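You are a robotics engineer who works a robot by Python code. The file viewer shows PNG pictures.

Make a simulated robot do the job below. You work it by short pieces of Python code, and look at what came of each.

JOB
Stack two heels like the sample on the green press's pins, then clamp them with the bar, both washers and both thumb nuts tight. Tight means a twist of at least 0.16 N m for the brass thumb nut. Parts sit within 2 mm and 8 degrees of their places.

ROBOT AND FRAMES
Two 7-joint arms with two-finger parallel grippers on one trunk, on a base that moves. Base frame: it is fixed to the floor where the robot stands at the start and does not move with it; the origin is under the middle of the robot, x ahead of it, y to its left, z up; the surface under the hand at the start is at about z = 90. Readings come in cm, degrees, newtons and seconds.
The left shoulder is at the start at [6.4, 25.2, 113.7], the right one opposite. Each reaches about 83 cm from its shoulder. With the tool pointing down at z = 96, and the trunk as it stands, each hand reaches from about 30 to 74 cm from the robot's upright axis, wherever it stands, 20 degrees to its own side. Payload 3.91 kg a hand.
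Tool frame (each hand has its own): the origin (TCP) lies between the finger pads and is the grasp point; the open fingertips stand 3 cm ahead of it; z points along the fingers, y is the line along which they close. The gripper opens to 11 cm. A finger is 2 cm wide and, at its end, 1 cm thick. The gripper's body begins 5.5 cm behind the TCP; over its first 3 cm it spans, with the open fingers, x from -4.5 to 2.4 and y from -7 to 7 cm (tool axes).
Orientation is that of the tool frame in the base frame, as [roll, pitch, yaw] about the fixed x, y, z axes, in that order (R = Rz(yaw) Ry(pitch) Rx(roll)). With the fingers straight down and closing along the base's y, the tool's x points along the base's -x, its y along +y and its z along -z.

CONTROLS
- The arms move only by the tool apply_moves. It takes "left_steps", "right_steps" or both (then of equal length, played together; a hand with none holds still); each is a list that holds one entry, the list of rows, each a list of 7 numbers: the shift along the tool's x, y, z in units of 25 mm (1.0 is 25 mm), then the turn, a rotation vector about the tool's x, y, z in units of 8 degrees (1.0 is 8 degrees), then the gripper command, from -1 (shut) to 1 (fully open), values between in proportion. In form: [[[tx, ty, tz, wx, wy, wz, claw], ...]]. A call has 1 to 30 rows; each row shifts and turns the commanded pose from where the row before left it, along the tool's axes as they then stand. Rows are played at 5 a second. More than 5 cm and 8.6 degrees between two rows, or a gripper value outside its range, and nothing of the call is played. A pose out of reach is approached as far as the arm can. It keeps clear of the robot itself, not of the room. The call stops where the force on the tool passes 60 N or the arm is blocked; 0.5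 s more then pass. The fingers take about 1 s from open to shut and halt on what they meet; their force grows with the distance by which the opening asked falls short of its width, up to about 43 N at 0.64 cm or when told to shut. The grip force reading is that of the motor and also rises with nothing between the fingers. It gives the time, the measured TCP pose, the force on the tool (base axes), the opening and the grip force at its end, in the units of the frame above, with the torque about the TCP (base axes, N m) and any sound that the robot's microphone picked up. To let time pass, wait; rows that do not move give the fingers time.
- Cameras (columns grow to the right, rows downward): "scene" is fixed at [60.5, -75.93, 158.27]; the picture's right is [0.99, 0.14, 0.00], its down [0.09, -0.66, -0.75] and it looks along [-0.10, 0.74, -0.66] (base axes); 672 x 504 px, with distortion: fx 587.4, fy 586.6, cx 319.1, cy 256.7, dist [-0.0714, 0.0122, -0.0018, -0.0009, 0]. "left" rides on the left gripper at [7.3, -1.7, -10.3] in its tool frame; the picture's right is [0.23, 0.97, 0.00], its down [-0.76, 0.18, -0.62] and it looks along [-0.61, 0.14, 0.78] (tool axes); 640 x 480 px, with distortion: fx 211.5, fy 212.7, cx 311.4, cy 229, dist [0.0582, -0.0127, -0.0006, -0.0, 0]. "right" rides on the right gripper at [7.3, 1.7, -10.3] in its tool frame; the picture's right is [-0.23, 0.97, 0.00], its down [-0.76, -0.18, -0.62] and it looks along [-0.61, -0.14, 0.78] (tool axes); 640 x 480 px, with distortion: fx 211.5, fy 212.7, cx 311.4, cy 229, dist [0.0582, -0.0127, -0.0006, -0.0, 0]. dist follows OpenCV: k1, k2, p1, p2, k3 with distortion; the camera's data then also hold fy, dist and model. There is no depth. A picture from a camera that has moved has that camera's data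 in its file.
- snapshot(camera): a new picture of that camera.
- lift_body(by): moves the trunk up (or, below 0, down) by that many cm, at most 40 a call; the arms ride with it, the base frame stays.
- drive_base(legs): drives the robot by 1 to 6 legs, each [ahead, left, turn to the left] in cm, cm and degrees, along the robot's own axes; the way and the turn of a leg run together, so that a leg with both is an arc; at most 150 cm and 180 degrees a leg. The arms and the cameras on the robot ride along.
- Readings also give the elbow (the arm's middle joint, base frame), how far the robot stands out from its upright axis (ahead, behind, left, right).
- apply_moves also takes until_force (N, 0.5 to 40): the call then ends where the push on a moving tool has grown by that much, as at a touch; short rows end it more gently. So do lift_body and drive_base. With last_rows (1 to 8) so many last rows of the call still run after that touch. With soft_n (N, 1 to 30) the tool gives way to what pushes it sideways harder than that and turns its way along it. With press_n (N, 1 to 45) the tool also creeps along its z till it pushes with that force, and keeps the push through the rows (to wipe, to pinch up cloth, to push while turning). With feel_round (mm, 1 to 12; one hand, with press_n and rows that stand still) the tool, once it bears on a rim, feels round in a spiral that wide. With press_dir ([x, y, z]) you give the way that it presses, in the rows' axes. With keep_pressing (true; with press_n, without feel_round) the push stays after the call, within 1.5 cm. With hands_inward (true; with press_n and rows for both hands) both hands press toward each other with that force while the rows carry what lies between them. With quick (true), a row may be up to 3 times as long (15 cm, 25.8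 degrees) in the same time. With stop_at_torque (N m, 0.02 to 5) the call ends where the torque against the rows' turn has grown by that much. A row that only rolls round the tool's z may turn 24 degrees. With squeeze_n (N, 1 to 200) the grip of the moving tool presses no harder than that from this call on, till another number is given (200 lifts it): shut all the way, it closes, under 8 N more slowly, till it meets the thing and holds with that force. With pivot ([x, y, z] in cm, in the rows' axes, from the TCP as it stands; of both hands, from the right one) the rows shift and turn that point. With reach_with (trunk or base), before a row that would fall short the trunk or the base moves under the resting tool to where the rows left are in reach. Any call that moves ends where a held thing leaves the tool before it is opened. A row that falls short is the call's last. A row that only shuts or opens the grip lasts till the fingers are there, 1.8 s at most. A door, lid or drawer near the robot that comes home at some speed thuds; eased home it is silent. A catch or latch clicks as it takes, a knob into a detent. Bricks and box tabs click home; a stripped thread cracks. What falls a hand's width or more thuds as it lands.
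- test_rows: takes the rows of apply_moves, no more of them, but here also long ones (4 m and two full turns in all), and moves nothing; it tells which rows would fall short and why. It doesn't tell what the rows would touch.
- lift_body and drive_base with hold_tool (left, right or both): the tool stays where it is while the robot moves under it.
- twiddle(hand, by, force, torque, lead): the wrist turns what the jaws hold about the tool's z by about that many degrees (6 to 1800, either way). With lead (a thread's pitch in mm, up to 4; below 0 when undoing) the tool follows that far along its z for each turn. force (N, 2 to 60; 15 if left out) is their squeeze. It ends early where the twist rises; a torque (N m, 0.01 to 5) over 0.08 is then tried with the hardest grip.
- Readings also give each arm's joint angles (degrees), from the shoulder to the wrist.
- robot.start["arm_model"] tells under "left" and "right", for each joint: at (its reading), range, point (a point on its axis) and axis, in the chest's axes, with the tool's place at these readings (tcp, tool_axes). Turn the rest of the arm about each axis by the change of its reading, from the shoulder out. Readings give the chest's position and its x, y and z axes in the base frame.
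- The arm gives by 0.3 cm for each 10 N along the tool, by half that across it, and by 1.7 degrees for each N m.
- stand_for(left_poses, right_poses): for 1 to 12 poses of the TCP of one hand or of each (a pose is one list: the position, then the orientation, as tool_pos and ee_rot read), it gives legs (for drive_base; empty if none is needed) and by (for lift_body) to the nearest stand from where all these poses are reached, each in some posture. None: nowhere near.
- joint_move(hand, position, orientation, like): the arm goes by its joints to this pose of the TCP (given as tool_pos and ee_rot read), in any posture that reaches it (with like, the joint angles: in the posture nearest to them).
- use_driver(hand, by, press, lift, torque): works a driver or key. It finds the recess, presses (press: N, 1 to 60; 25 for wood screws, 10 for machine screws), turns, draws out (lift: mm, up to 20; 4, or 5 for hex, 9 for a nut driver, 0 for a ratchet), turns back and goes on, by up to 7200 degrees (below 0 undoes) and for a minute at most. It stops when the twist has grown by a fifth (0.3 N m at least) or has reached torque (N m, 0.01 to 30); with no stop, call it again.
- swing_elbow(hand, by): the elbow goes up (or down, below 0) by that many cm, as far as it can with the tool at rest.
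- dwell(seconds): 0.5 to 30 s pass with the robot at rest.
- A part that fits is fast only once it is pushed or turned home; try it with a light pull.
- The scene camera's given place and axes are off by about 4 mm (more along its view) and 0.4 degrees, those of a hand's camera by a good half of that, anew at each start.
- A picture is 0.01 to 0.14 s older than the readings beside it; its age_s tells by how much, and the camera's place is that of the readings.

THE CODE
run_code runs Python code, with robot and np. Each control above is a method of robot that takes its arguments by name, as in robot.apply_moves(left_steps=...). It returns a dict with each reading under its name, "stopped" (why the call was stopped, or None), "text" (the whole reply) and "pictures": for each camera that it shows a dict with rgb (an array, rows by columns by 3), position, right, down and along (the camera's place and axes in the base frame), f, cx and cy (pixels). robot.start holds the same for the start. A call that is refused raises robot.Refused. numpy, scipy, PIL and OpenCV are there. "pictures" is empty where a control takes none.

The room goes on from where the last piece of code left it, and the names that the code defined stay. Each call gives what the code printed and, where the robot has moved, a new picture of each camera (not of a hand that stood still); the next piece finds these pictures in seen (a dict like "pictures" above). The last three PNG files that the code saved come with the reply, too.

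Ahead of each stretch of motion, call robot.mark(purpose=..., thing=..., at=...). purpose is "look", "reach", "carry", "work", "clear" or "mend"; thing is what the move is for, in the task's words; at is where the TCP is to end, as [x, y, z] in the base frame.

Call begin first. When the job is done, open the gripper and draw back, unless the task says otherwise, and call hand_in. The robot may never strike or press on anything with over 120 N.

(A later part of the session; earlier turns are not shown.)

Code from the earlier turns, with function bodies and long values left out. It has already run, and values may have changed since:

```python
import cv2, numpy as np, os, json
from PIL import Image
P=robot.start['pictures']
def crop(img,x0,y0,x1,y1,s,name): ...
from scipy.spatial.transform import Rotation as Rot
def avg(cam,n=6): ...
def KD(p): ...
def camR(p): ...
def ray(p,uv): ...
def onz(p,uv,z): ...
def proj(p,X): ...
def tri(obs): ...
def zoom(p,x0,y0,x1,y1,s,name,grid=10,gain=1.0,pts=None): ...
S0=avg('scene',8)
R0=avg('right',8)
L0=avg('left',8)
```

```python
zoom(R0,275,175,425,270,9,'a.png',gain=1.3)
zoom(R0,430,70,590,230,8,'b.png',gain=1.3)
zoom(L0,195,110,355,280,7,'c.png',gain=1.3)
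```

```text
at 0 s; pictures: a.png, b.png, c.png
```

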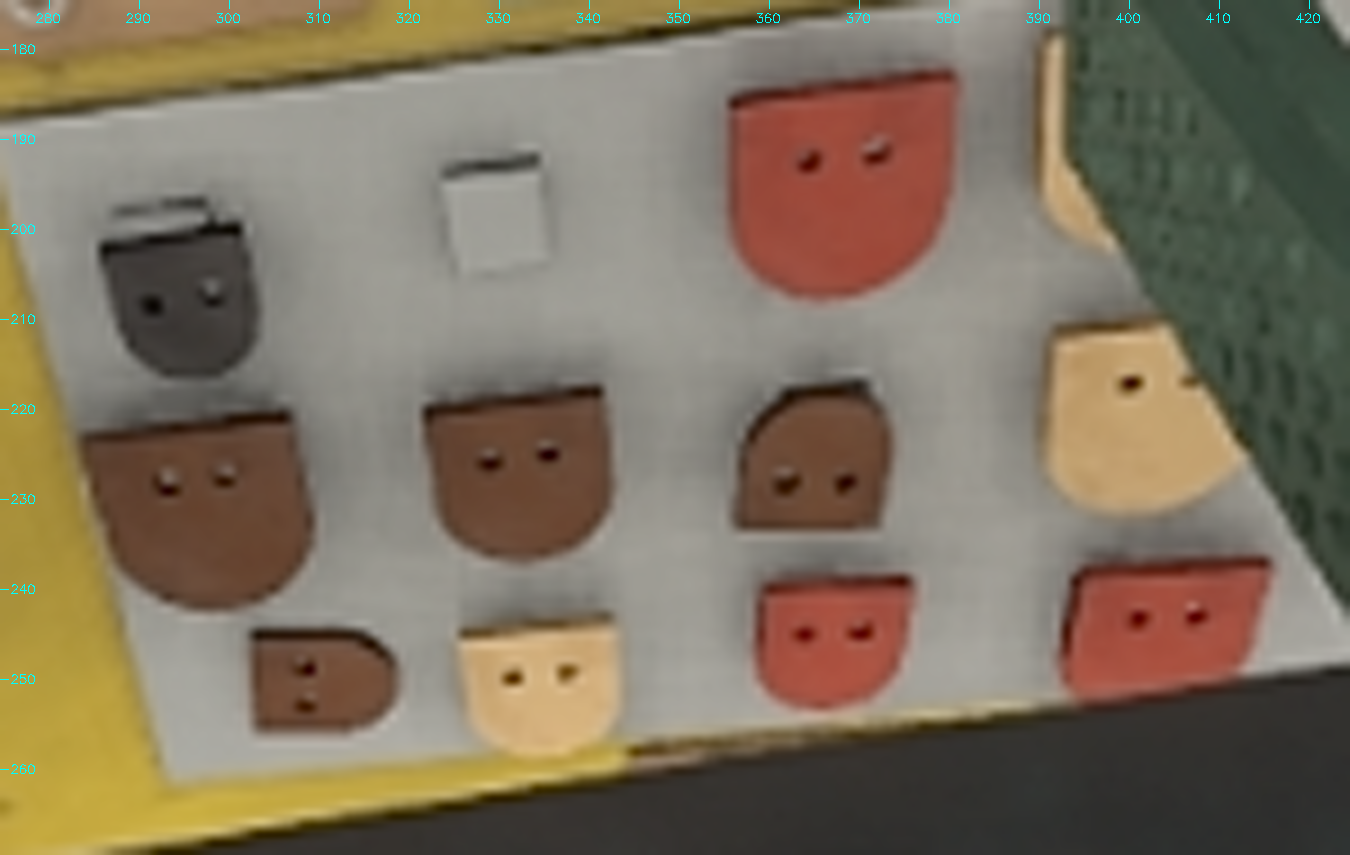

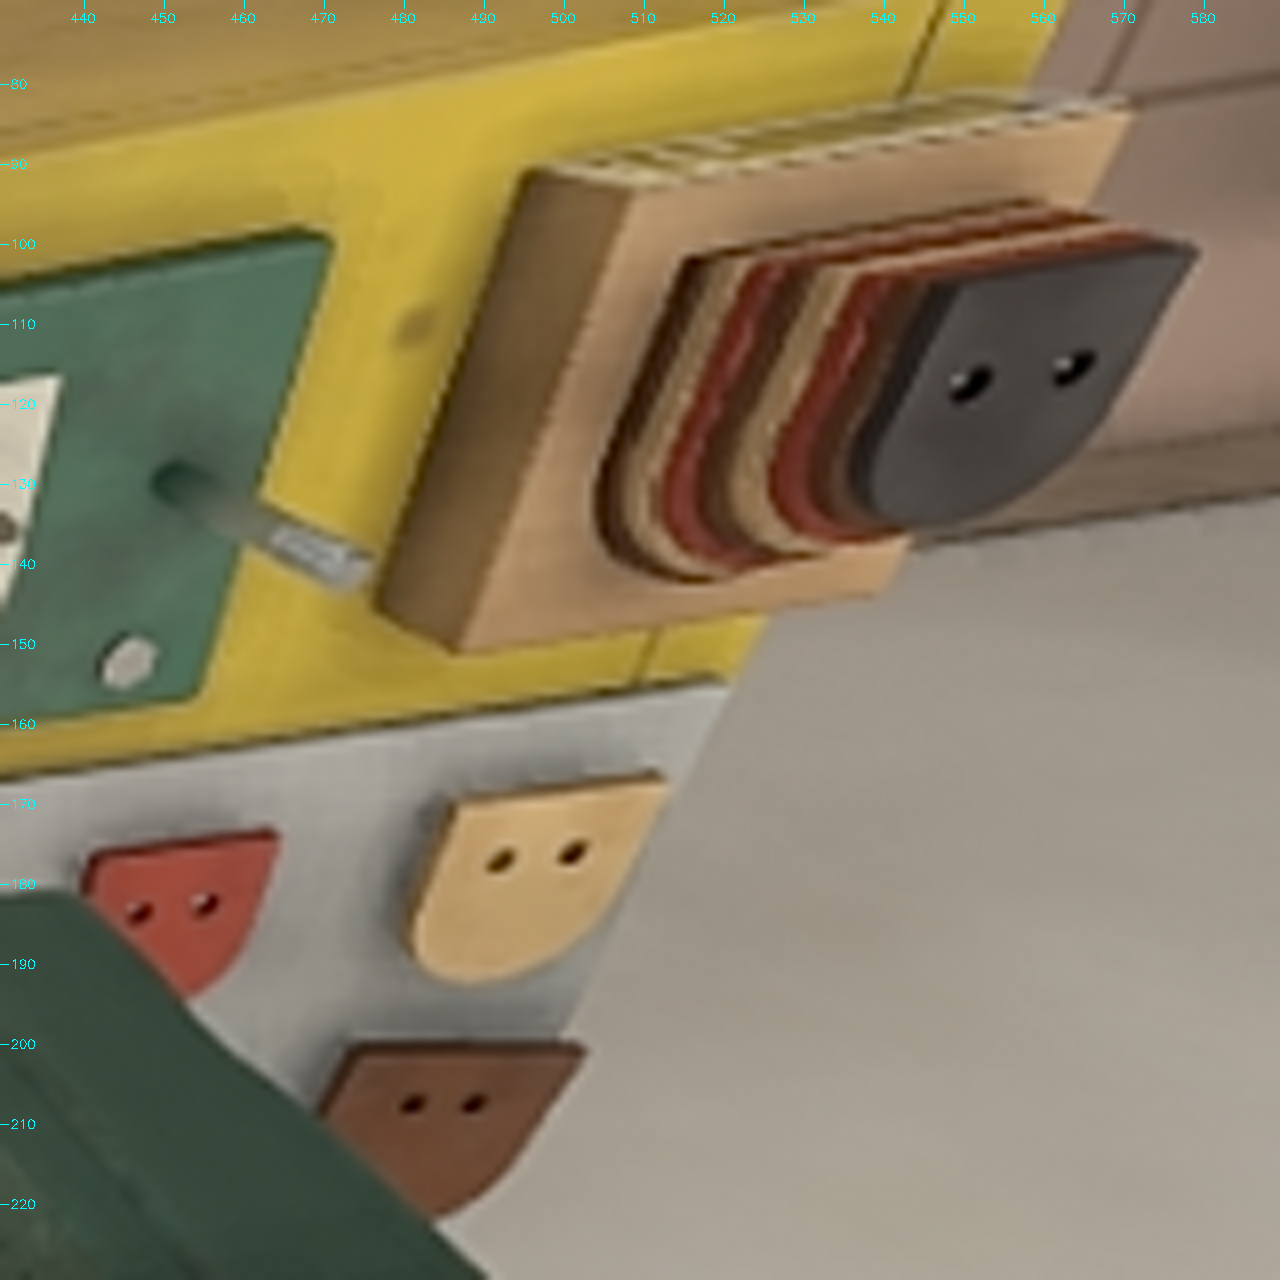

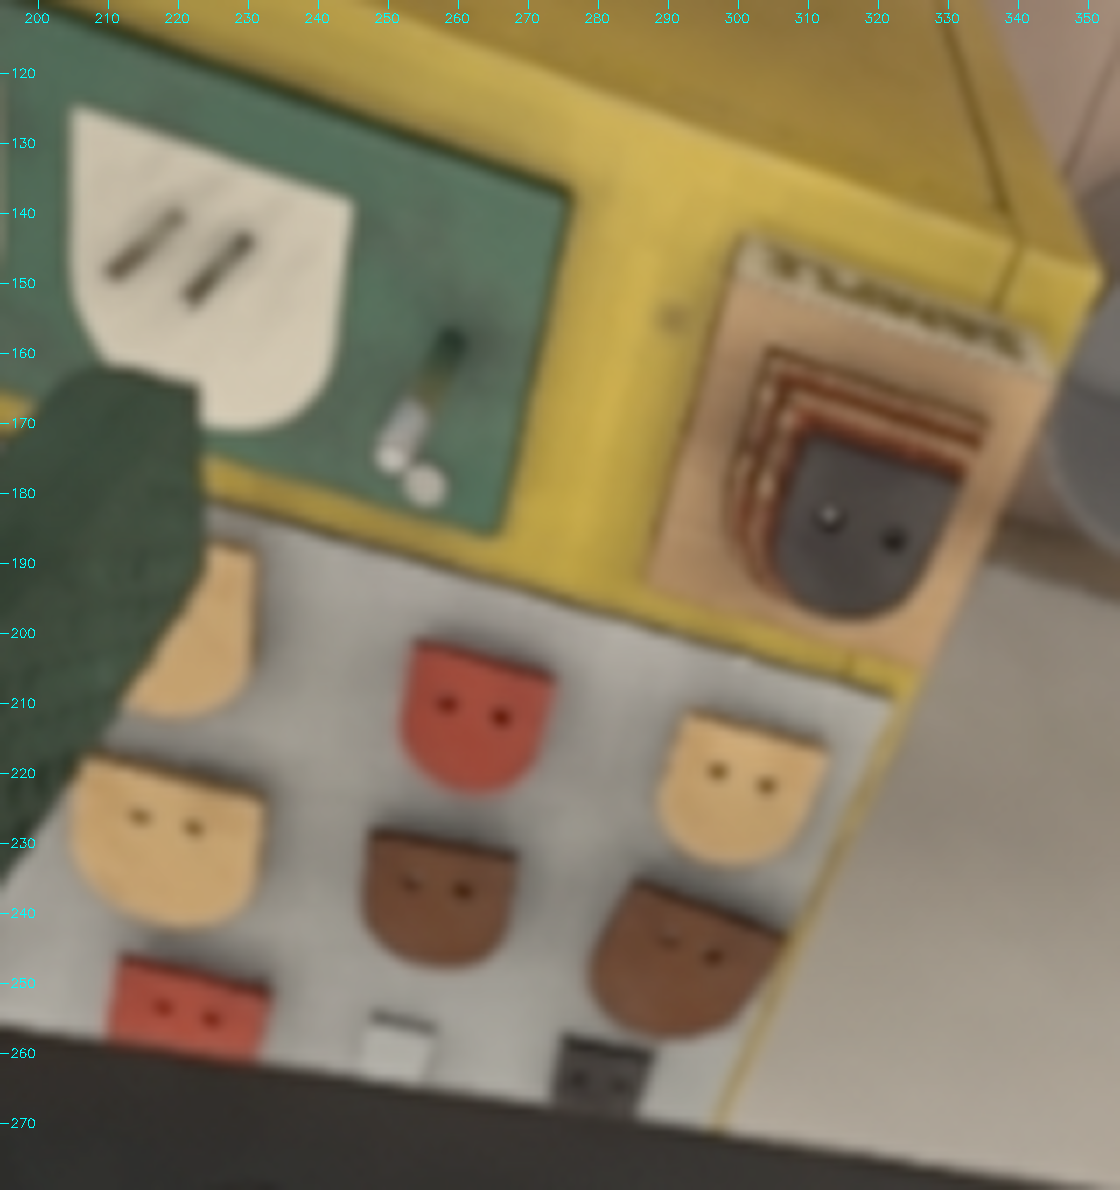

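```python
def Z(x0,y0,s): return lambda X,Y:(x0+(X+.5)/s-.5,y0+(Y+.5)/s-.5)
sa=Z(185,210,6); sb=Z(320,205,8); sc=Z(300,320,6)
ra=Z(320,90,8); rt=Z(250,110,12); rm=Z(275,175,9); rs=Z(430,70,8)
la=Z(0,40,4); lb=Z(195,110,7)
C={
'outB-':dict(S=sa(394,660),R=ra(272,324),L=la(596,261)),
'outB+':dict(R=ra(557,279),L=la(778,324)),
'outA-':dict(S=sa(490,447),R=ra(637,266),L=lb(72,105)),
'outA+':dict(R=ra(941,214),L=lb(353,204)),
'scrN':dict(S=sa(605,780),R=ra(161,627),L=la(536,407)),
'scrF':dict(S=sa(799,263),R=ra(1009,503),L=lb(425,485)),
'studN_tip':dict(S=sa(434,570),R=ra(183,570),L=la(388,344)),
'studF_tip':dict(S=sa(659,64),R=ra(1237,413),L=lb(392,458)),
'studN_b':dict(S=sa(452,760),R=ra(151,457),L=la(521,302)),
'studF_b':dict(S=sa(666,250),R=ra(1050,320),L=lb(452,342)),
'B1b':dict(S=sa(486,606),R=ra(374,390),L=la(669,333)),
'B2b':dict(S=sa(503,565),R=ra(443,379),L=la(712,347)),
'A1b':dict(S=sa(573,401),R=ra(738,331),L=lb(177,216)),
'A2b':dict(S=sa(589,365),R=ra(811,319),L=lb(245,241)),
'B1t':dict(S=sa(476,481),R=ra(416,457),L=la(603,364)),
'B2t':dict(S=sa(495,444),R=ra(494,444),L=la(655,381)),
'A1t':dict(S=sa(565,276),R=ra(815,391),L=lb(108,279)),
'A2t':dict(S=sa(581,239),R=ra(898,381),L=lb(187,304)),
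'nut1':dict(S=sa(261,1088),R=rt(382,486),L=la(144,154)),
'nut2':dict(S=sa(413,971),R=rt(654,600),L=la(304,271)),
'wflat':dict(S=sa(266,962),R=rt(636,318),L=la(308,148)),
'wpeg':dict(S=sa(434,1212),R=rt(345,769),L=la(151,276)),
'tray1':dict(S=sa(60,1245),R=rt(90,252)),
'tray2':dict(S=sa(616,988),R=rt(795,790),L=la(425,391)),
'tray3':dict(S=sa(495,1341),R=rt(255,860),L=la(130,307)),
# lifts: row(1 far..6 near) col(1..3); a: hole at -y, b: hole at +y
'11a':dict(S=sb(365,141),R=rs(500,861),L=lb(717,771)),
'11b':dict(S=sb(378,100),R=rs(572,853),L=lb(767,786)),
'12a':dict(S=sb(686,177),R=rs(413,1104),L=lb(669,941)),
'12b':dict(S=sb(706,135),R=rs(474,1104),L=lb(713,956)),
'13a':dict(S=sb(1058,295),L=lb(578,1079)),
'13b':dict(S=sb(1060,251),L=lb(619,1085)),
'21a':dict(S=sb(303,376),R=rs(139,912),L=lb(447,705)),
'21b':dict(S=sb(317,329),R=rs(204,903),L=lb(502,717)),
'22a':dict(S=sb(646,426),L=lb(411,884)),
'22b':dict(S=sb(649,377),L=lb(462,890)),
'32a':dict(S=sb(585,700),R=rm(1130,383),L=lb(139,817)),
'32b':dict(S=sb(596,646),L=lb(194,828)),
'33a':dict(S=sb(1017,727),R=rm(1138,619),L=lb(163,1007)),
'33b':dict(S=sb(1028,673),R=rm(1196,615),L=lb(212,1019)),
'41a':dict(S=sb(113,937),R=rm(809,160)),
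'41b':dict(S=sb(131,876),R=rm(876,151)),
'42a':dict(S=sb(628,1044),R=rm(786,482)),
'42b':dict(S=sb(649,982),R=rm(846,482)),
'43a':dict(S=sb(942,1075),R=rm(805,634)),
'43b':dict(S=sb(957,1012),R=rm(861,631)),
'52a':dict(S=sc(462,331),R=rm(490,461),L=la(505,664)),
'52b':dict(S=sc(472,278),R=rm(548,454),L=la(543,672)),
'53a':dict(S=sc(817,398),R=rm(513,678)),
'53b':dict(S=sc(823,343),R=rm(568,672)),
'61a':dict(R=rm(152,304),L=la(258,497)),
'61b':dict(R=rm(211,293),L=la(302,507)),
'62a':dict(S=sc(377,654),R=rm(167,482),L=la(283,606)),
'62b':dict(S=sc(390,590),R=rm(224,475),L=la(325,614)),
'63a':dict(S=sc(764,645),R=rm(306,667),L=la(408,740)),
'63b':dict(S=sc(836,666),R=rm(306,704),L=la(409,761)),
'ped51':dict(S=sc(110,300),R=rm(443,178)),
'mat1':dict(S=sc(975,925),R=rm(168,785)),
}
cams=dict(S=S0,R=R0,L=L0)
for k,v in C.items():
    X,e=tri([(cams[c],uv) for c,uv in v.items()]); print(k,np.round(X,2),e)
```

```text
outB- [ 40.78 -17.37  91.55] [array([-5. , -0.2]), array([-1.5,  1.9]), array([4.5, 4.4])]
outB+ [ 40.72 -11.07  92.44] [array([-0.1, -0.8]), array([0. , 0.9])]
outA- [41.57 -9.38 91.47] [array([-4.9,  0.2]), array([-1.8,  2. ]), array([3.3, 4. ])]
outA+ [41.48 -3.21 92.39] [array([-0. , -0.6]), array([-0. ,  0.6])]
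scrN [ 47.03 -20.87  91.91] [array([-4.5,  0.1]), array([-1.4,  1.3]), array([4.1, 3.4])]
scrF [49.02 -0.77 91.58] [array([-3.4,  0.1]), array([-2.5,  1.8]), array([2.3, 2.1])]
studN_tip [ 43.05 -20.45  98.36] [array([-5.1, -0. ]), array([-1.5,  1.3]), array([5.9, 5.1])]
studF_tip [45.04 -0.41 98.21] [array([-3.7, -0.4]), array([-3.9,  2.5]), array([2.9, 2.5])]
studN_b [ 43.01 -20.49  91.59] [array([-5. , -0.1]), array([-1.4,  1.6]), array([4.7, 4.1])]
studF_b [45.02 -0.39 91.26] [array([-3.7,  0.1]), array([-2.6,  1.9]), array([2.3, 2.7])]
B1b [ 42.76 -15.21  91.55] [array([-4.7, -0. ]), array([-1.6,  1.8]), array([3.9, 3.8])]
B2b [ 42.89 -13.66  91.51] [array([-4.6, -0.1]), array([-1.7,  1.8]), array([3.7, 3.7])]
A1b [43.51 -7.15 91.39] [array([-4.3,  0. ]), array([-2.2,  1.9]), array([3. , 3.3])]
A2b [43.69 -5.57 91.33] [array([-4.1, -0. ]), array([-2.3,  2.1]), array([2.8, 3. ])]
B1t [ 42.8  -15.21  96.12] [array([-4.8, -0. ]), array([-1.7,  1.9]), array([4.5, 4. ])]
B2t [ 42.98 -13.62  95.96] [array([-4.5, -0.3]), array([-2.1,  2. ]), array([4.3, 3.6])]
A1t [43.51 -7.17 95.99] [array([-4.4,  0.2]), array([-2.2,  2.1]), array([3.3, 3.4])]
A2t [43.68 -5.55 95.93] [array([-4.1,  0.1]), array([-2.3,  1.8]), array([2.9, 3.3])]
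nut1 [ 40.93 -31.18  92.25] [array([-5.8, -0.2]), array([-0.9,  1.6]), array([7. , 5.3])]
nut2 [ 43.65 -27.45  92.22] [array([-5.3, -0.1]), array([-1.2,  1.5]), array([5.9, 4.4])]
wflat [ 39.74 -26.74  90.94] [array([-5.6, -0.2]), array([-1.1,  1.5]), array([6.2, 5.5])]
wpeg [ 45.46 -33.48  91.7 ] [array([-5.4, -0.1]), array([-1.2,  1.3]), array([6.5, 4.4])]
tray1 [ 37.3  -34.56  89.92] [array([-2.9,  1. ]), array([1.7, 1.7])]
tray2 [ 48.14 -26.06  90.54] [array([-5. ,  0.2]), array([-1.2,  1.4]), array([4.7, 3.5])]
tray3 [ 47.27 -35.9   90.68] [array([-5.5,  0.2]), array([-0.9,  1.6]), array([6. , 3.4])]
11a [56.56  8.93 91.69] [array([-2.3,  0.2]), array([-2.8,  1.5]), array([1.7, 1.1])]
11b [56.76 10.6  91.64] [array([-2.1,  0. ]), array([-2.9,  1.5]), array([1.6, 1. ])]
12a [63.97  8.64 91.77] [array([-1.9, -0.1]), array([-2.6,  1.3]), array([1.6, 0.6])]
12b [64.38 10.28 91.73] [array([-1.9, -0. ]), array([-2.6,  1.2]), array([1.5, 0.7])]
13a [72.58  6.17 91.11] [array([-0.8,  0.8]), array([0.2, 0.7])]
13b [72.66  7.77 91.05] [array([-0.8,  1. ]), array([0.2, 0.8])]
21a [55.87  0.39 91.86] [array([-2.8,  0.1]), array([-2.4,  1.7]), array([2. , 1.1])]
21b [56.03  2.04 91.76] [array([-2.7,  0.3]), array([-2.3,  1.6]), array([1.9, 1.2])]
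22a [63.5  -0.55 91.93] [array([-1.4,  1.2]), array([0.4, 1.3])]
22b [63.49  1.14 91.83] [array([-1.5,  1.3]), array([0.4, 1.3])]
32a [62.39 -8.81 92.01] [array([-2.8,  0.1]), array([-1.9,  1.3]), array([2.2, 1.1])]
32b [62.7  -7.5  91.99] [array([-1.8,  1.4]), array([0.5, 1.5])]
33a [71.02 -8.39 92.03] [array([-2.3,  0. ]), array([-1.8,  0.9]), array([1.9, 0.8])]
33b [71.29 -6.75 91.97] [array([-2.2,  0. ]), array([-1.8,  0.9]), array([1.8, 0.7])]
41a [ 54.11 -15.86  91.28] [array([-0.8,  0.8]), array([0.6, 0.5])]
41b [ 54.26 -14.23  91.26] [array([-0.8,  0.8]), array([0.6, 0.5])]
42a [ 64.02 -17.27  91.42] [array([-0.5,  0.6]), array([0.3, 0.3])]
42b [ 64.36 -15.66  91.44] [array([-0.4,  0.5]), array([0.3, 0.3])]
43a [ 69.88 -17.23  91.46] [array([-0.3,  0.4]), array([0.2, 0.2])]
43b [ 70.17 -15.6   91.42] [array([-0.3,  0.4]), array([0.2, 0.2])]
52a [ 60.92 -25.62  92.19] [array([-3.6,  0.3]), array([-1.4,  1. ]), array([3.3, 1.8])]
52b [ 61.05 -24.02  92.14] [array([-3.5,  0.3]), array([-1.4,  0.9]), array([3. , 1.8])]
53a [ 69.58 -26.    91.65] [array([-0.5,  0.5]), array([0.3, 0.3])]
53b [ 69.74 -24.35  91.59] [array([-0.4,  0.4]), array([0.2, 0.2])]
61a [ 52.85 -32.46  93.49] [array([-0.1, -0.3]), array([0. , 0.5])]
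61b [ 52.93 -30.96  93.42] [array([-0.1, -0.3]), array([0. , 0.4])]
62a [ 59.68 -34.45  92.22] [array([-4.2,  0.3]), array([-1.3,  1.2]), array([4.4, 1.8])]
62b [ 59.8  -32.84  92.19] [array([-4.4,  0.5]), array([-1.2,  1.1]), array([4.2, 2.1])]
63a [ 68.08 -32.59  91.43] [array([-3.4,  0.3]), array([-1.3,  1. ]), array([3.3, 1.3])]
63b [ 69.61 -32.96  91.49] [array([-3.5,  0.4]), array([-1.3,  1.1]), array([3.4, 1.1])]
ped51 [ 52.9  -24.79  90.68] [array([-1.2,  1. ]), array([0.7, 0.7])]
mat1 [ 73.02 -38.04  90.38] [array([-0.4,  0.4]), array([0.2, 0.2])]
at 0 s; pictures: none, as the robot has not moved
```

```python
from scipy.optimize import least_squares
def corr(p,x):
    # x: shift in camera axes (cm), rotation vector in camera axes (deg)
    q=dict(p); M=camR(p)
    q['position']=np.array(p['position'],float)+M.T@np.array(x[:3])
    M2=(M.T@Rot.from_rotvec(np.radians(x[3:6])).as_matrix()).T
    q['right'],q['down'],q['along']=M2
    return q
keys=list(C)
X0=np.array([tri([(cams[c],uv) for c,uv in C[k].items()])[0] for k in keys])
def res(x,sig=1.0):
    cs={c:corr(cams[c],x[6*i:6*i+6]) for i,c in enumerate('SRL')}
    X=x[18:].reshape(-1,3); r=[]
    for c in 'SRL':
        idx=[i for i,k in enumerate(keys) if c in C[k]]
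        r.append(((proj(cs[c],X[idx])-np.array([C[keys[i]][c] for i in idx]))/0.3).ravel())
    r.append(x[:6]/np.array([.4,.4,.6,.4,.4,.4])/sig); r.append(x[6:12]/.25/sig); r.append(x[12:18]/.25/sig)
    return np.concatenate(r)
for sig in (1,5):
    s=least_squares(res,np.r_[np.zeros(18),X0.ravel()],args=(sig,))
    print(np.round(s.x[:18].reshape(3,6),2),np.sqrt(np.mean(s.fun[:-18]**2))*.3)
    if sig==1: s1=s
X=s1.x[18:].reshape(-1,3)
for k,x,y in zip(keys,X,s.x[18:].reshape(-1,3)): print(k,np.round(x,2),np.round(y,2))
```

```text
[[-0.38 -0.32 -0.4   0.15 -0.49 -0.07]
 [-0.06  0.   -0.13  0.02 -0.06  0.05]
 [-0.02  0.04  0.34 -0.03  0.28  0.01]] 0.11547340512614418
[[-0.38 -0.36 -0.44  0.12 -0.48 -0.07]
 [-0.06 -0.01 -0.12  0.01 -0.06  0.05]
 [-0.03  0.04  0.34 -0.02  0.3   0.02]] 0.11526403643648112
outB- [ 40.34 -17.2   92.  ] [ 40.35 -17.2   91.97]
outB+ [ 40.94 -10.95  91.89] [ 40.95 -10.95  91.86]
outA- [41.08 -9.29 92.08] [41.08 -9.28 92.05]
outA+ [41.67 -3.02 91.97] [41.67 -3.02 91.94]
scrN [ 46.55 -20.63  92.32] [ 46.55 -20.63  92.29]
scrF [48.36 -0.81 92.36] [48.37 -0.8  92.33]
studN_tip [ 42.6  -20.23  98.72] [ 42.6  -20.22  98.7 ]
studF_tip [44.42 -0.45 98.95] [44.43 -0.44 98.92]
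studN_b [ 42.56 -20.28  92.  ] [ 42.57 -20.28  91.97]
studF_b [44.42 -0.46 92.06] [44.43 -0.45 92.03]
B1b [ 42.29 -15.04  92.04] [ 42.29 -15.04  92.01]
B2b [ 42.41 -13.51  92.03] [ 42.42 -13.51  92.  ]
A1b [42.98 -7.08 92.04] [42.98 -7.08 92.01]
A2b [43.15 -5.52 92.01] [43.15 -5.52 91.98]
B1t [ 42.33 -15.03  96.58] [ 42.33 -15.03  96.56]
B2t [ 42.5  -13.45  96.45] [ 42.5  -13.45  96.42]
A1t [42.98 -7.1  96.59] [42.99 -7.1  96.57]
A2t [43.15 -5.51 96.57] [43.15 -5.5  96.54]
nut1 [ 40.56 -30.94  92.5 ] [ 40.56 -30.95  92.47]
nut2 [ 43.23 -27.21  92.53] [ 43.24 -27.21  92.51]
wflat [ 39.36 -26.53  91.25] [ 39.36 -26.53  91.23]
wpeg [ 45.06 -33.23  91.95] [ 45.07 -33.23  91.92]
tray1 [ 36.68 -34.61  90.77] [ 36.68 -34.61  90.74]
tray2 [ 47.68 -25.8   90.89] [ 47.69 -25.8   90.86]
tray3 [ 46.89 -35.61  90.9 ] [ 46.9  -35.62  90.86]
11a [55.68  8.63 92.64] [55.7   8.65 92.61]
11b [55.86 10.25 92.64] [55.88 10.26 92.6 ]
12a [62.99  8.4  92.64] [63.02  8.42 92.61]
12b [63.38 10.   92.64] [63.4  10.01 92.6 ]
13a [71.4   6.35 91.85] [71.43  6.37 91.81]
13b [71.47  7.92 91.83] [71.5   7.94 91.79]
21a [55.1   0.34 92.63] [55.11  0.35 92.6 ]
21b [55.24  1.95 92.58] [55.25  1.96 92.54]
22a [62.48 -0.25 92.62] [62.49 -0.24 92.59]
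22b [62.45  1.4  92.57] [62.47  1.41 92.53]
32a [61.64 -8.66 92.59] [61.66 -8.65 92.55]
32b [61.78 -7.04 92.54] [61.79 -7.04 92.5 ]
33a [70.2  -8.22 92.57] [70.23 -8.21 92.53]
33b [70.45 -6.61 92.54] [70.47 -6.6  92.5 ]
41a [ 53.14 -16.24  92.51] [ 53.15 -16.24  92.48]
41b [ 53.28 -14.66  92.54] [ 53.29 -14.66  92.51]
42a [ 62.94 -17.57  92.52] [ 62.96 -17.56  92.49]
42b [ 63.26 -16.    92.56] [ 63.28 -15.99  92.53]
43a [ 68.74 -17.51  92.51] [ 68.76 -17.5   92.48]
43b [ 69.01 -15.91  92.5 ] [ 69.03 -15.9   92.47]
52a [ 60.35 -25.3   92.52] [ 60.36 -25.3   92.48]
52b [ 60.47 -23.7   92.49] [ 60.48 -23.7   92.45]
53a [ 68.54 -26.1   92.55] [ 68.56 -26.1   92.52]
53b [ 68.68 -24.48  92.51] [ 68.7  -24.47  92.48]
61a [ 53.52 -32.84  92.44] [ 53.54 -32.85  92.4 ]
61b [ 53.59 -31.29  92.4 ] [ 53.6  -31.3   92.36]
62a [ 59.21 -34.11  92.45] [ 59.22 -34.11  92.41]
62b [ 59.32 -32.49  92.44] [ 59.33 -32.49  92.41]
63a [ 67.54 -32.22  91.66] [ 67.56 -32.22  91.62]
63b [ 69.08 -32.59  91.72] [ 69.1  -32.59  91.68]
ped51 [ 52.03 -24.96  91.72] [ 52.04 -24.96  91.69]
mat1 [ 72.08 -37.99  91.09] [ 72.1  -37.99  91.06]
at 0 s; pictures: none, as the robot has not moved
```

```python
cS,cR,cL=s1.x[:6].copy(),s1.x[6:12].copy(),s1.x[12:18].copy()
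Sc,Rc,Lc=corr(S0,cS),corr(R0,cR),corr(L0,cL)
PT={k:x for k,x in zip(keys,X)}
def ortho(p,z,x0,x1,y0,y1,ppc,name=None,gain=1.2,grid=1):
    # picture: right = +x, up = +y
    xs=x0+(np.arange(int((x1-x0)*ppc))+.5)/ppc; ys=y1-(np.arange(int((y1-y0)*ppc))+.5)/ppc
    XX,YY=np.meshgrid(xs,ys)
    uv=proj(p,np.c_[XX.ravel(),YY.ravel(),np.full(XX.size,z)]).reshape(*XX.shape,2).astype(np.float32)
    im=cv2.remap(p['rgb'],uv[...,0],uv[...,1],cv2.INTER_CUBIC)
    im=np.ascontiguousarray((255*(im/255.)**(1/gain)).astype(np.uint8))
    if grid:
        for x in np.arange(np.ceil(x0/grid)*grid,x1,grid):
            U=int((x-x0)*ppc); cv2.line(im,(U,0),(U,8),(0,255,255),1); cv2.putText(im,'%g'%x,(U-10,22),0,.4,(0,255,255),1)
        for y in np.arange(np.ceil(y0/grid)*grid,y1,grid):
            V=int((y1-y)*ppc); cv2.line(im,(0,V),(8,V),(0,255,255),1); cv2.putText(im,'%g'%y,(10,V+4),0,.4,(0,255,255),1)
    if name: Image.fromarray(im).save(name)
    return im
ortho(Sc,92.52,34,86,-42,18,24,'a.png',grid=2)
zoom(S0,465,255,525,400,9,'b.png',gain=1.2)
zoom(S0,275,170,345,245,14,'c.png',gain=1.5)
```

```text
at 0 s; pictures: a.png, b.png, c.png
```

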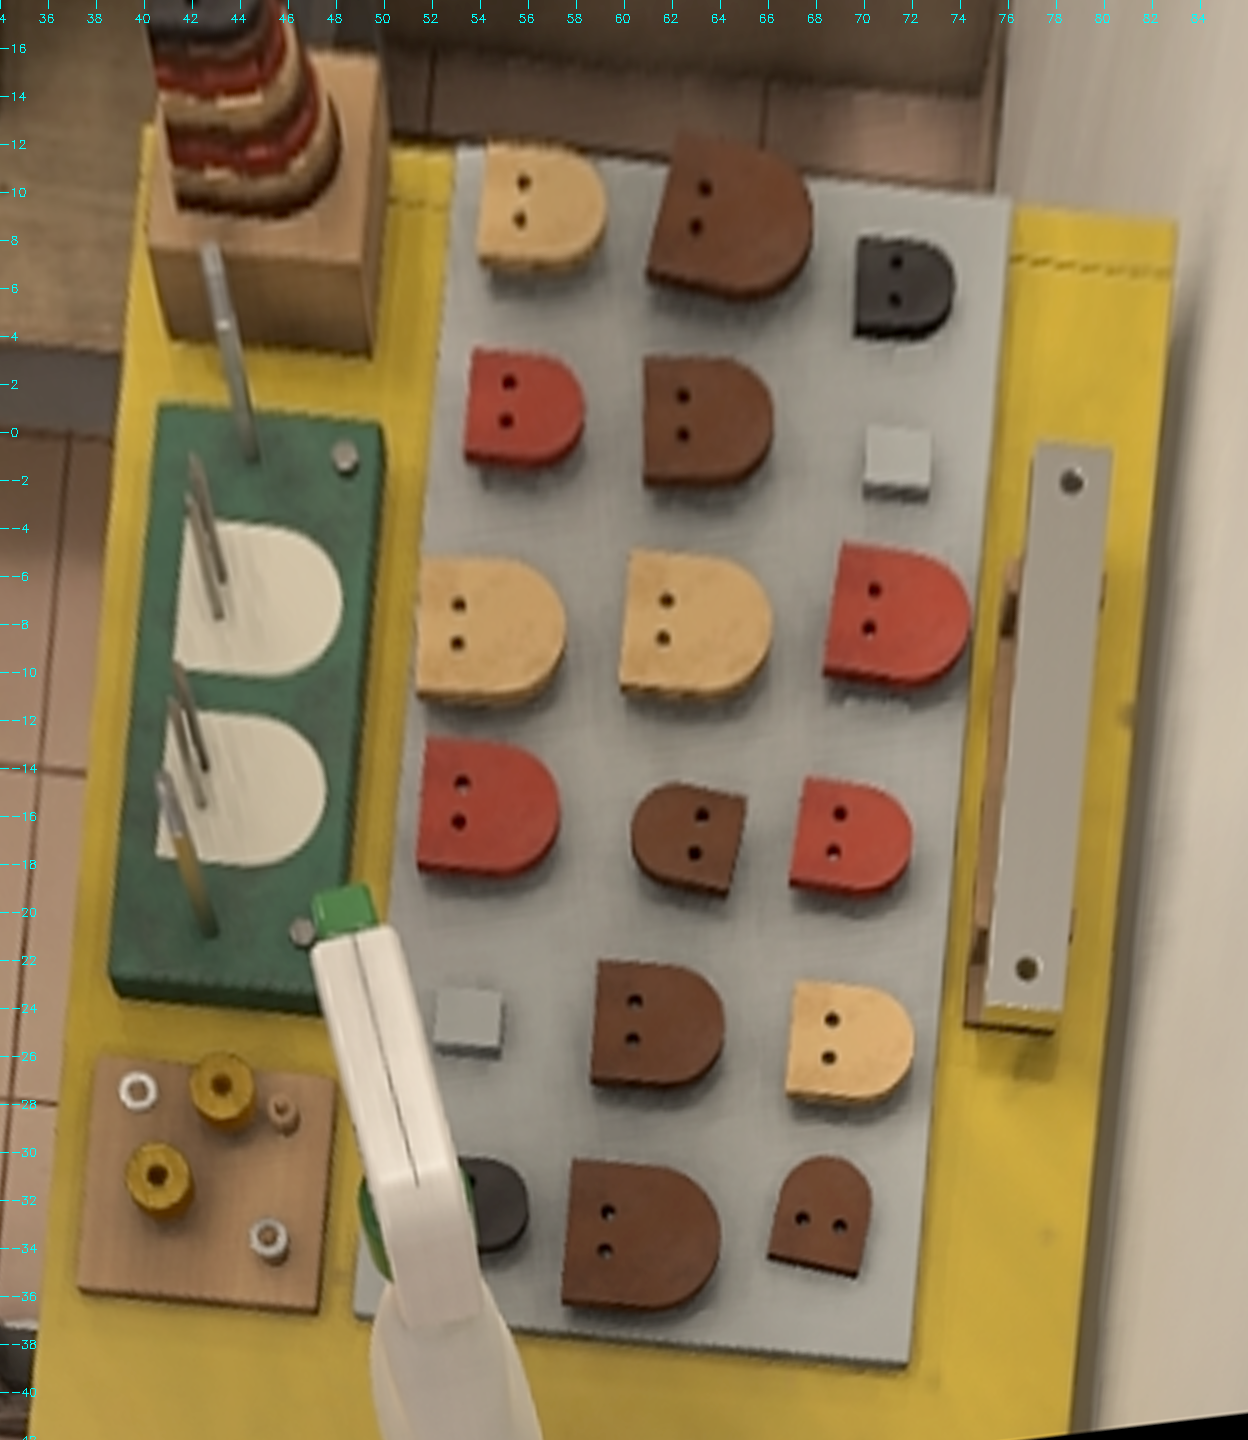

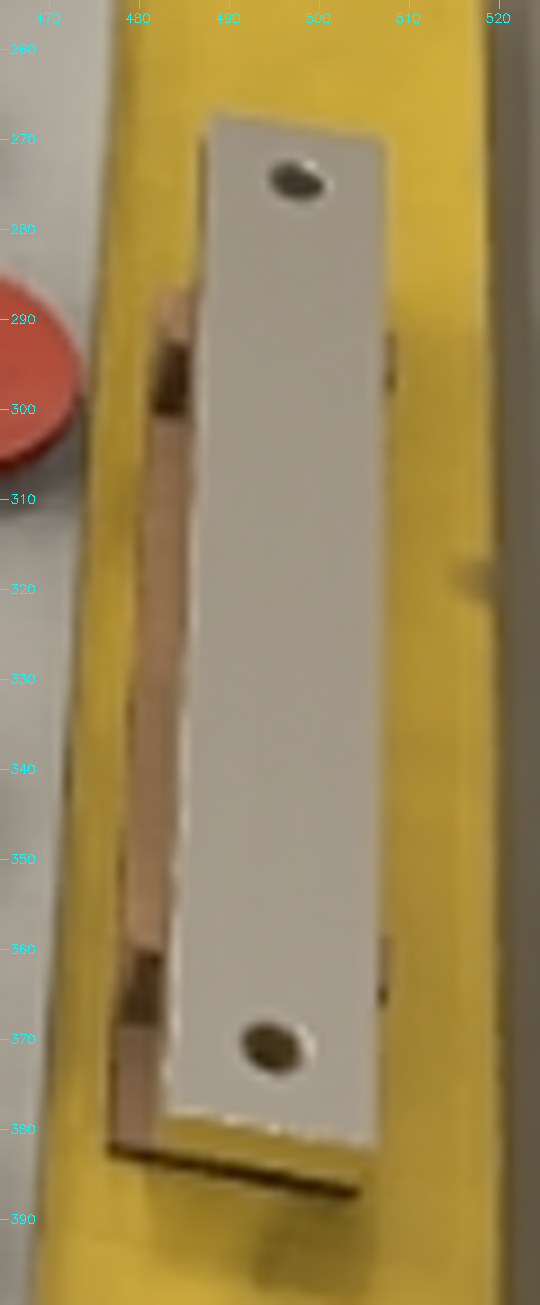

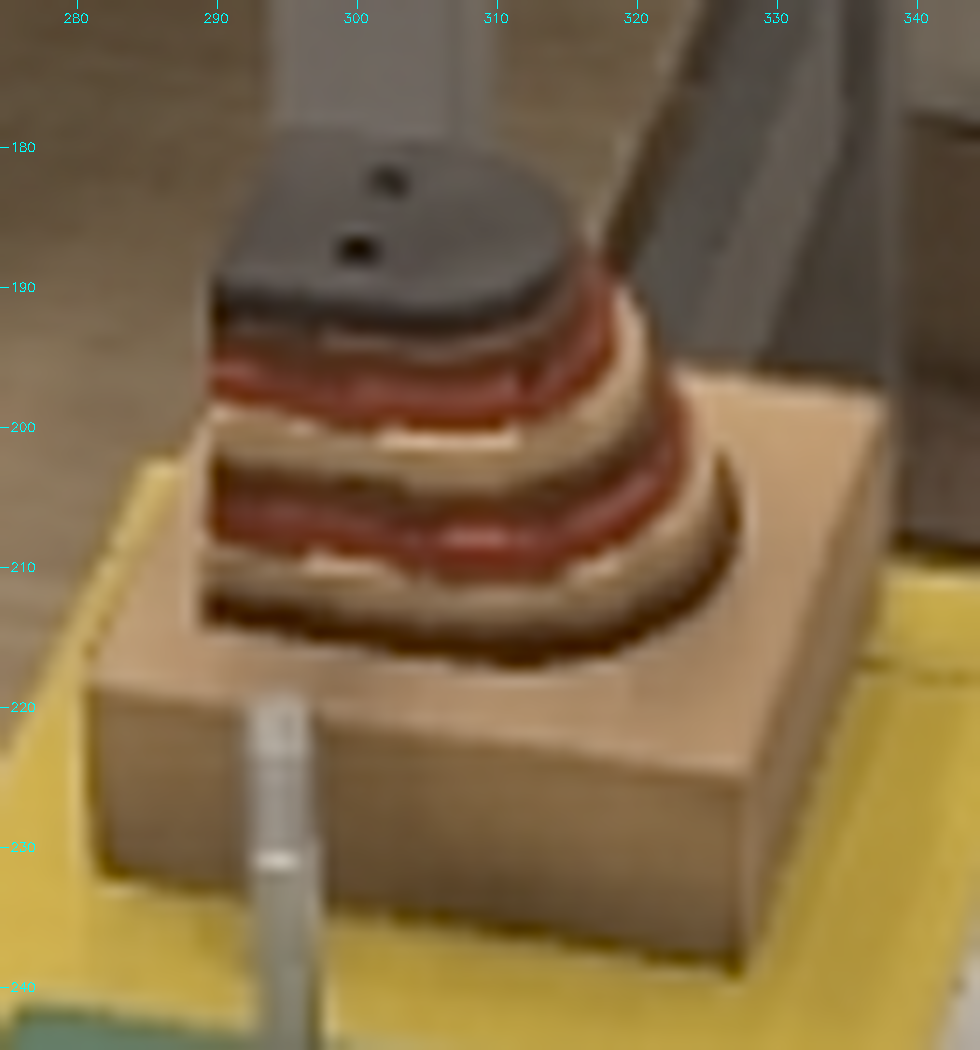

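```python
zoom(S0,330,150,560,300,5,'a.png',gain=1.5)
zoom(R0,120,120,310,300,6,'b.png',gain=1.3)
zoom(S0,130,300,360,504,5,'c.png',gain=1.5)
for name,h,p in [('12','left',[65,9,94.8]),('13','left',[72.3,7,94.2]),('33','left',[71.8,-7.6,94.8]),('53','right',[69.8,-25.4,94.8]),('63','right',[68.5,-31.5,94.2]),('bar','right',[77.5,-13,95.5])]:
    yaw=90 if name in('bar',) else 174
    print(name,robot.stand_for(**{h+'_poses':[p+[180,0,yaw]]}))
print(robot.stand_for(left_poses=[[65,9,94.8,180,0,174],[72.3,7,94.2,180,0,178],[71.8,-7.6,94.8,180,0,172],[44.5,-6.5,95,180,0,174],[44.5,-6.5,104,180,0,174]],
  right_poses=[[69.8,-25.4,94.8,180,0,174],[68.5,-31.5,94.2,180,0,-103],[77.5,-13,95.5,180,0,-96],[43.5,-14.5,95,180,0,174],[39.4,-26.5,94,180,0,174],[43.5,-10.3,103,180,0,-96]]))
```

```text
12 {'stopped': None, 'text': 'legs: [[7.5, 0.0, 0.0], [0.0, 0.0, -15.0]]\nby: 0.0', 'legs': [[7.5, 0.0, 0.0], [0.0, 0.0, -15.0]], 'by': 0.0, 'pictures': {}}
13 {'stopped': None, 'text': 'legs: [[7.5, 0.0, 0.0], [0.0, 0.0, -30.0]]\nby: 0.0', 'legs': [[7.5, 0.0, 0.0], [0.0, 0.0, -30.0]], 'by': 0.0, 'pictures': {}}
33 {'stopped': None, 'text': 'legs: [[0.0, 0.0, -60.0]]\nby: 0.0', 'legs': [[0.0, 0.0, -60.0]], 'by': 0.0, 'pictures': {}}
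53 {'stopped': None, 'text': 'legs: [[7.5, 0.0, 0.0], [0.0, 0.0, 15.0]]\nby: 0.0', 'legs': [[7.5, 0.0, 0.0], [0.0, 0.0, 15.0]], 'by': 0.0, 'pictures': {}}
63 {'stopped': None, 'text': 'legs: [[7.5, 0.0, 0.0], [0.0, 0.0, 15.0]]\nby: 0.0', 'legs': [[7.5, 0.0, 0.0], [0.0, 0.0, 15.0]], 'by': 0.0, 'pictures': {}}
bar {'stopped': None, 'text': 'legs: [[7.5, 0.0, 0.0], [0.0, 0.0, 30.0]]\nby: 0.0', 'legs': [[7.5, 0.0, 0.0], [0.0, 0.0, 30.0]], 'by': 0.0, 'pictures': {}}
{'stopped': None, 'text': 'legs: None\nby: None', 'legs': None, 'by': None, 'pictures': {}}
at 0 s; pictures: scene, a.png, b.png, c.png
```

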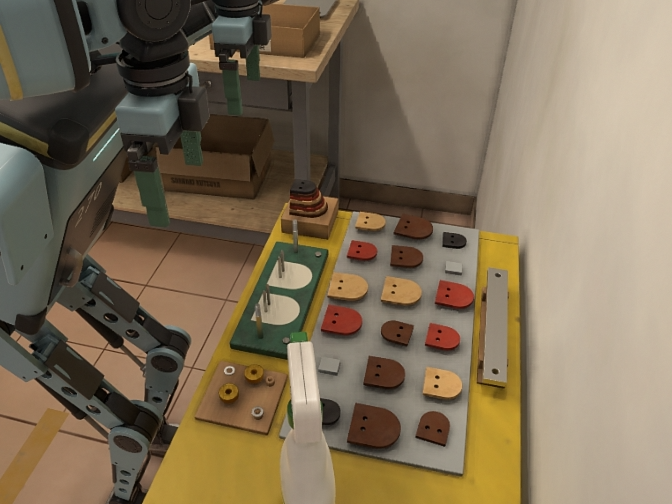

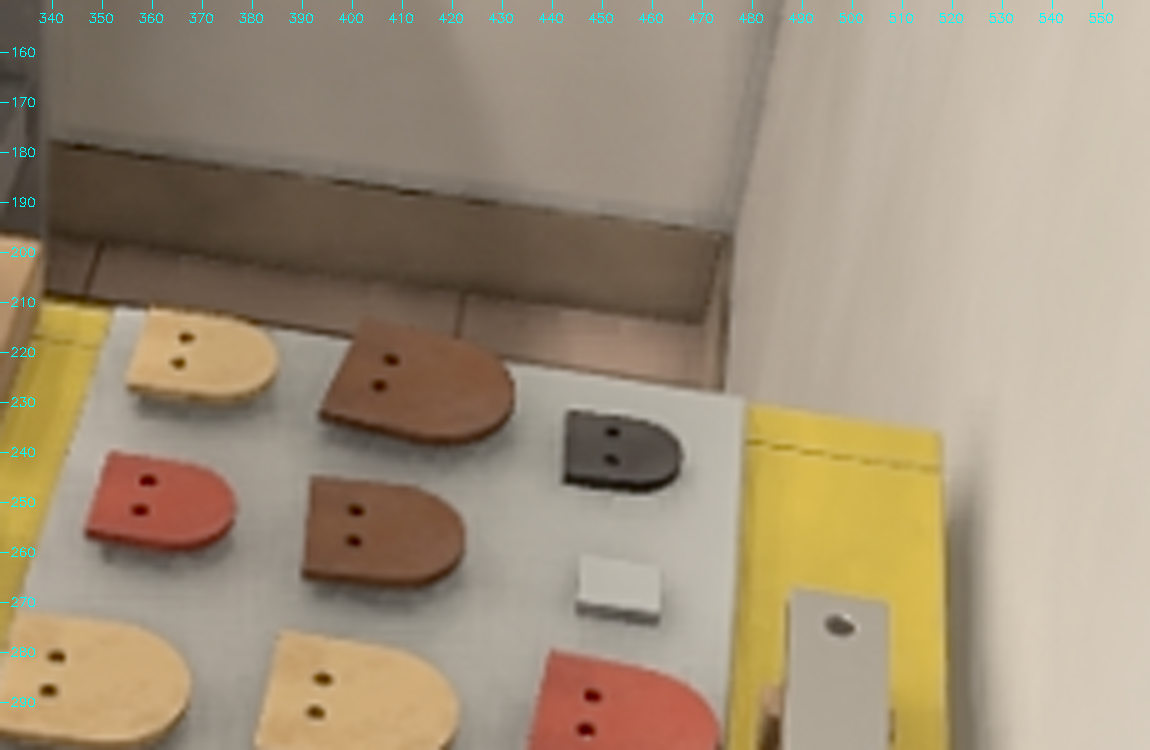

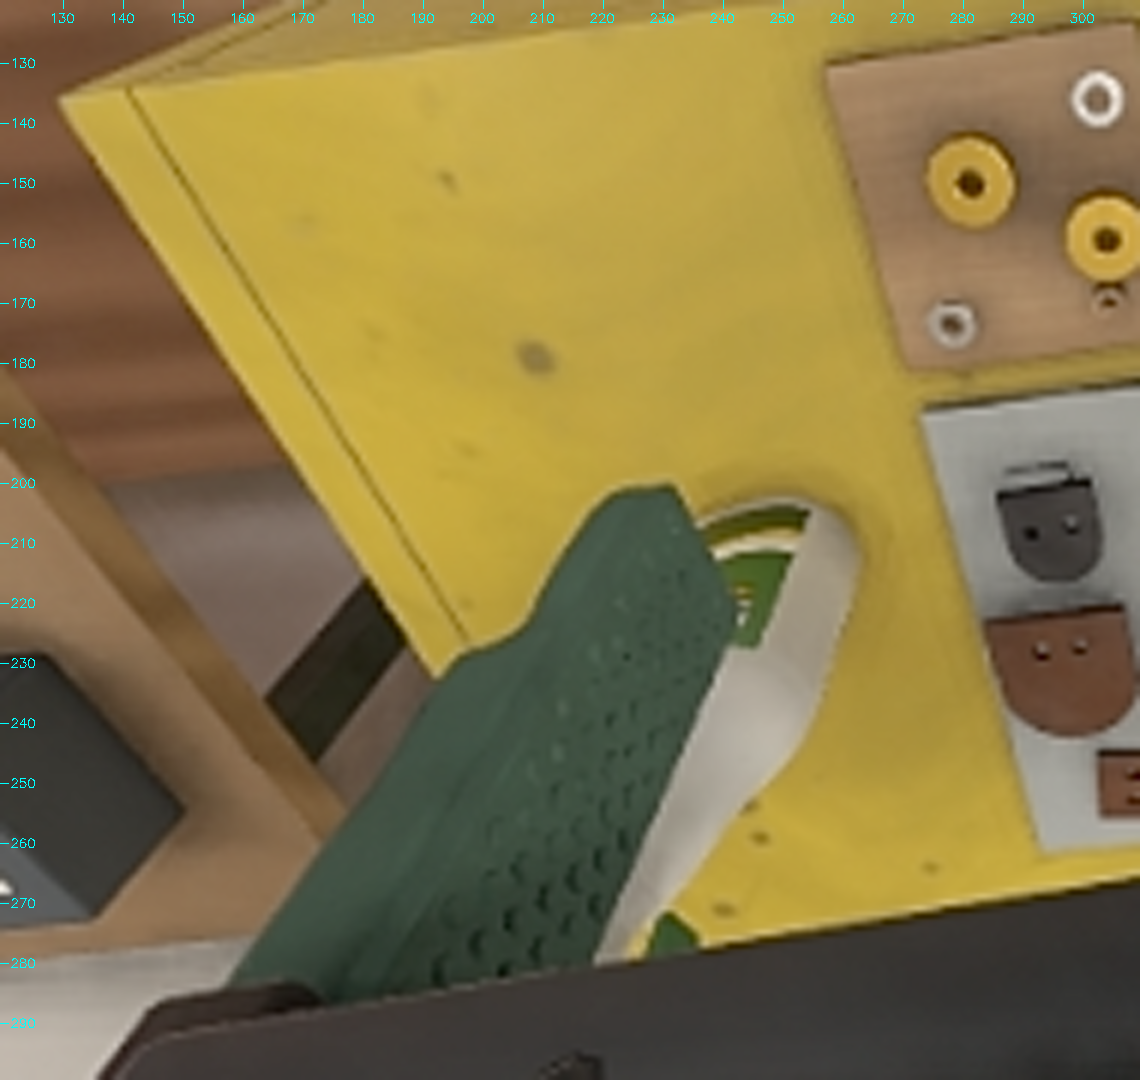

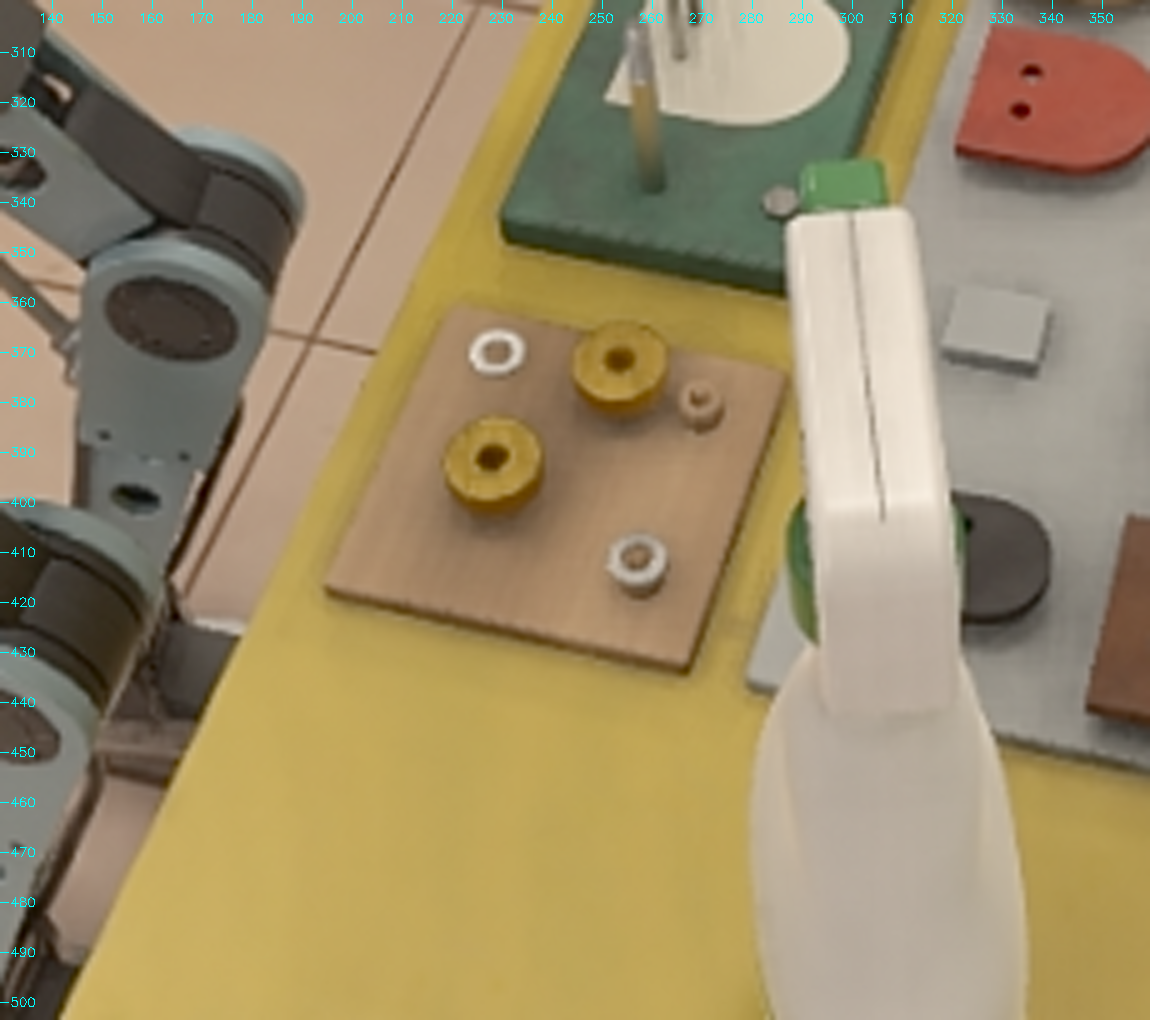

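```python
print('wall corner floor',onz(Sc,(470.2,213.6),0),onz(Sc,(472.5,226),0), 'far wall floor',onz(Sc,(341,196.5),0))
print('nozzle',tri([(Sc,(292,338)),(Rc,(232,273))]))
print('bottle base',onz(Rc,[(250,202),(263,213),(236,206)],90.6))
print('table', onz(Rc,[(129,136),(562,66),(275,270),(343,258)],90.6), onz(Sc,[(518,236),(521,500),(285,203),(143,502)],90.6))
print('handles',tri([(Rc,(305,93)),(Lc,(168,49))]))
for z in (92.5,93.5,94.5): 
    h=onz(Sc,[(497.6,274.8),(494.8,371)],z); print(z,h,np.linalg.norm(h[0]-h[1]))
print('studs dist',np.linalg.norm(PT['studN_b'][:2]-PT['studF_b'][:2]),np.linalg.norm(PT['studN_tip'][:2]-PT['studF_tip'][:2]))
print('sample holes',tri([(Sc,(300,187.2)),(Rc,rs(970,385)),(Lc,lb(829,518))]),tri([(Sc,(302.3,182.5)),(Rc,rs(1073,366)),(Lc,lb(893,541))]))
print('sample base corner',tri([(Sc,(288.8,214.2)),(Rc,rs(683,258))]),'block',tri([(Sc,(327.6,224.7)),(Rc,rs(456,653))]),tri([(Sc,(327.4,239)),(Rc,rs(375,612))]))
AM=robot.start['arm_model']
def fk(h,q,cp=None,ca=None):
    m=AM[h]; R=np.eye(3); t=np.zeros(3); pts=[]
    for i in range(7):
        a=np.array(m['axis'][i]); a=a/np.linalg.norm(a); p=np.array(m['point'][i])
        pts.append(R@p+t)
        Ri=Rot.from_rotvec(a*np.radians(q[i]-m['at'][i])).as_matrix()
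        t=t+R@(p-Ri@p); R=R@Ri
    tcp=R@np.array(m['tcp'])+t; T=R@np.array(m['tool_axes']).T
    cp=np.array(robot.start['chest position'] if cp is None else cp); CA=np.array(robot.start['chest axes'] if ca is None else ca).T
    return CA@tcp+cp, CA@T, np.array([CA@p+cp for p in pts])
for h in ('left','right'):
    p,T,pts=fk(h,AM[h]['at']); print(h,p,np.round(T,3)); print(np.round(pts,1)); print(np.linalg.norm(pts[3]-pts[1]),np.linalg.norm(pts[5]-pts[3]))
```

```text
wall corner floor [9.54651306e+01 1.40308272e+02 2.84217094e-14] [ 96.06462274 131.37499895   0.        ] far wall floor [ 36.64312308 144.99493945   0.        ]
nozzle (array([ 50.70367878, -38.68703205, 113.27526225]), [array([-8.7,  5.8]), array([5.5, 4.7])])
bottle base [[ 50.77745326 -42.27339964  90.6       ]
 [ 54.36942061 -40.4612567   90.6       ]
 [ 51.0677054  -45.93153415  90.6       ]]
table [[ 32.63492876 -58.24633384  90.6       ]
 [ 39.47853382  14.99754918  90.6       ]
 [ 74.90139202 -44.5592986   90.6       ]
 [ 74.42241944 -23.58976405  90.6       ]] [[ 83.79572875  11.21115487  90.6       ]
 [ 79.19226826 -40.31084188  90.6       ]
 [ 39.44906298  15.13853422  90.6       ]
 [ 34.00262272 -47.1008041   90.6       ]]
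handles (array([ 35.63546377, -25.72511002,  66.2787082 ]), [array([-0.1, -0.3]), array([0. , 0.4])])
92.5 [[ 78.68284549  -2.09805675  92.5       ]
 [ 76.8031557  -22.37159265  92.5       ]] 20.360488492037874
93.5 [[ 78.40305741  -3.21409308  93.5       ]
 [ 76.55172705 -23.1817562   93.5       ]] 20.053303829661825
94.5 [[ 78.12326933  -4.33012941  94.5       ]
 [ 76.3002984  -23.99191974  94.5       ]] 19.74611916728579
studs dist 19.90582054412664 19.859967352607264
sample holes (array([43.67699534,  9.24184602, 98.76313948]), [array([0. , 0.1]), array([ 0.3, -0.1]), array([-0.1,  0. ])]) (array([43.83084441, 10.81923817, 98.75235083]), [array([0., 0.]), array([0.1, 0.4]), array([ 0. , -0.4])])
sample base corner (array([41.84456802,  7.20516731, 94.07949464]), [array([ 0., -0.]), array([-0., -0.])]) block (array([49.18810523,  5.35660044, 93.87617441]), [array([-0.1,  0.2]), array([0.2, 0.1])]) (array([49.23210919,  5.36972489, 90.6838938 ]), [array([ 0.3, -0.3]), array([-0.4, -0.2])])
left [ 35.87106   7.17    119.7353 ] [[-1.    -0.001 -0.001]
 [-0.001  1.    -0.001]
 [ 0.001 -0.001 -1.   ]]
[[  6.4  18.2 113.5]
 [  6.4  25.2 113.5]
 [ 14.7  29.2 117.3]
 [ 34.8  35.9 127.6]
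 [ 36.9  27.  132.1]
 [ 35.9   7.2 138.7]
 [ 35.9   7.2 133.2]]
33.41350476232417 30.865982466475938
right [ 35.97364 -23.9     122.9995 ] [[-1.  0.  0.]
 [ 0.  1.  0.]
 [-0.  0. -1.]]
[[  6.4 -18.2 113.5]
 [  6.4 -25.2 113.5]
 [  7.8 -31.6 121.1]
 [ 13.6 -45.  139.5]
 [ 21.6 -39.1 141.9]
 [ 36.  -23.9 142. ]
 [ 36.  -23.9 136.5]]
33.417275408861514 30.86906379581765
at 0 s; pictures: none, as the robot has not moved
```

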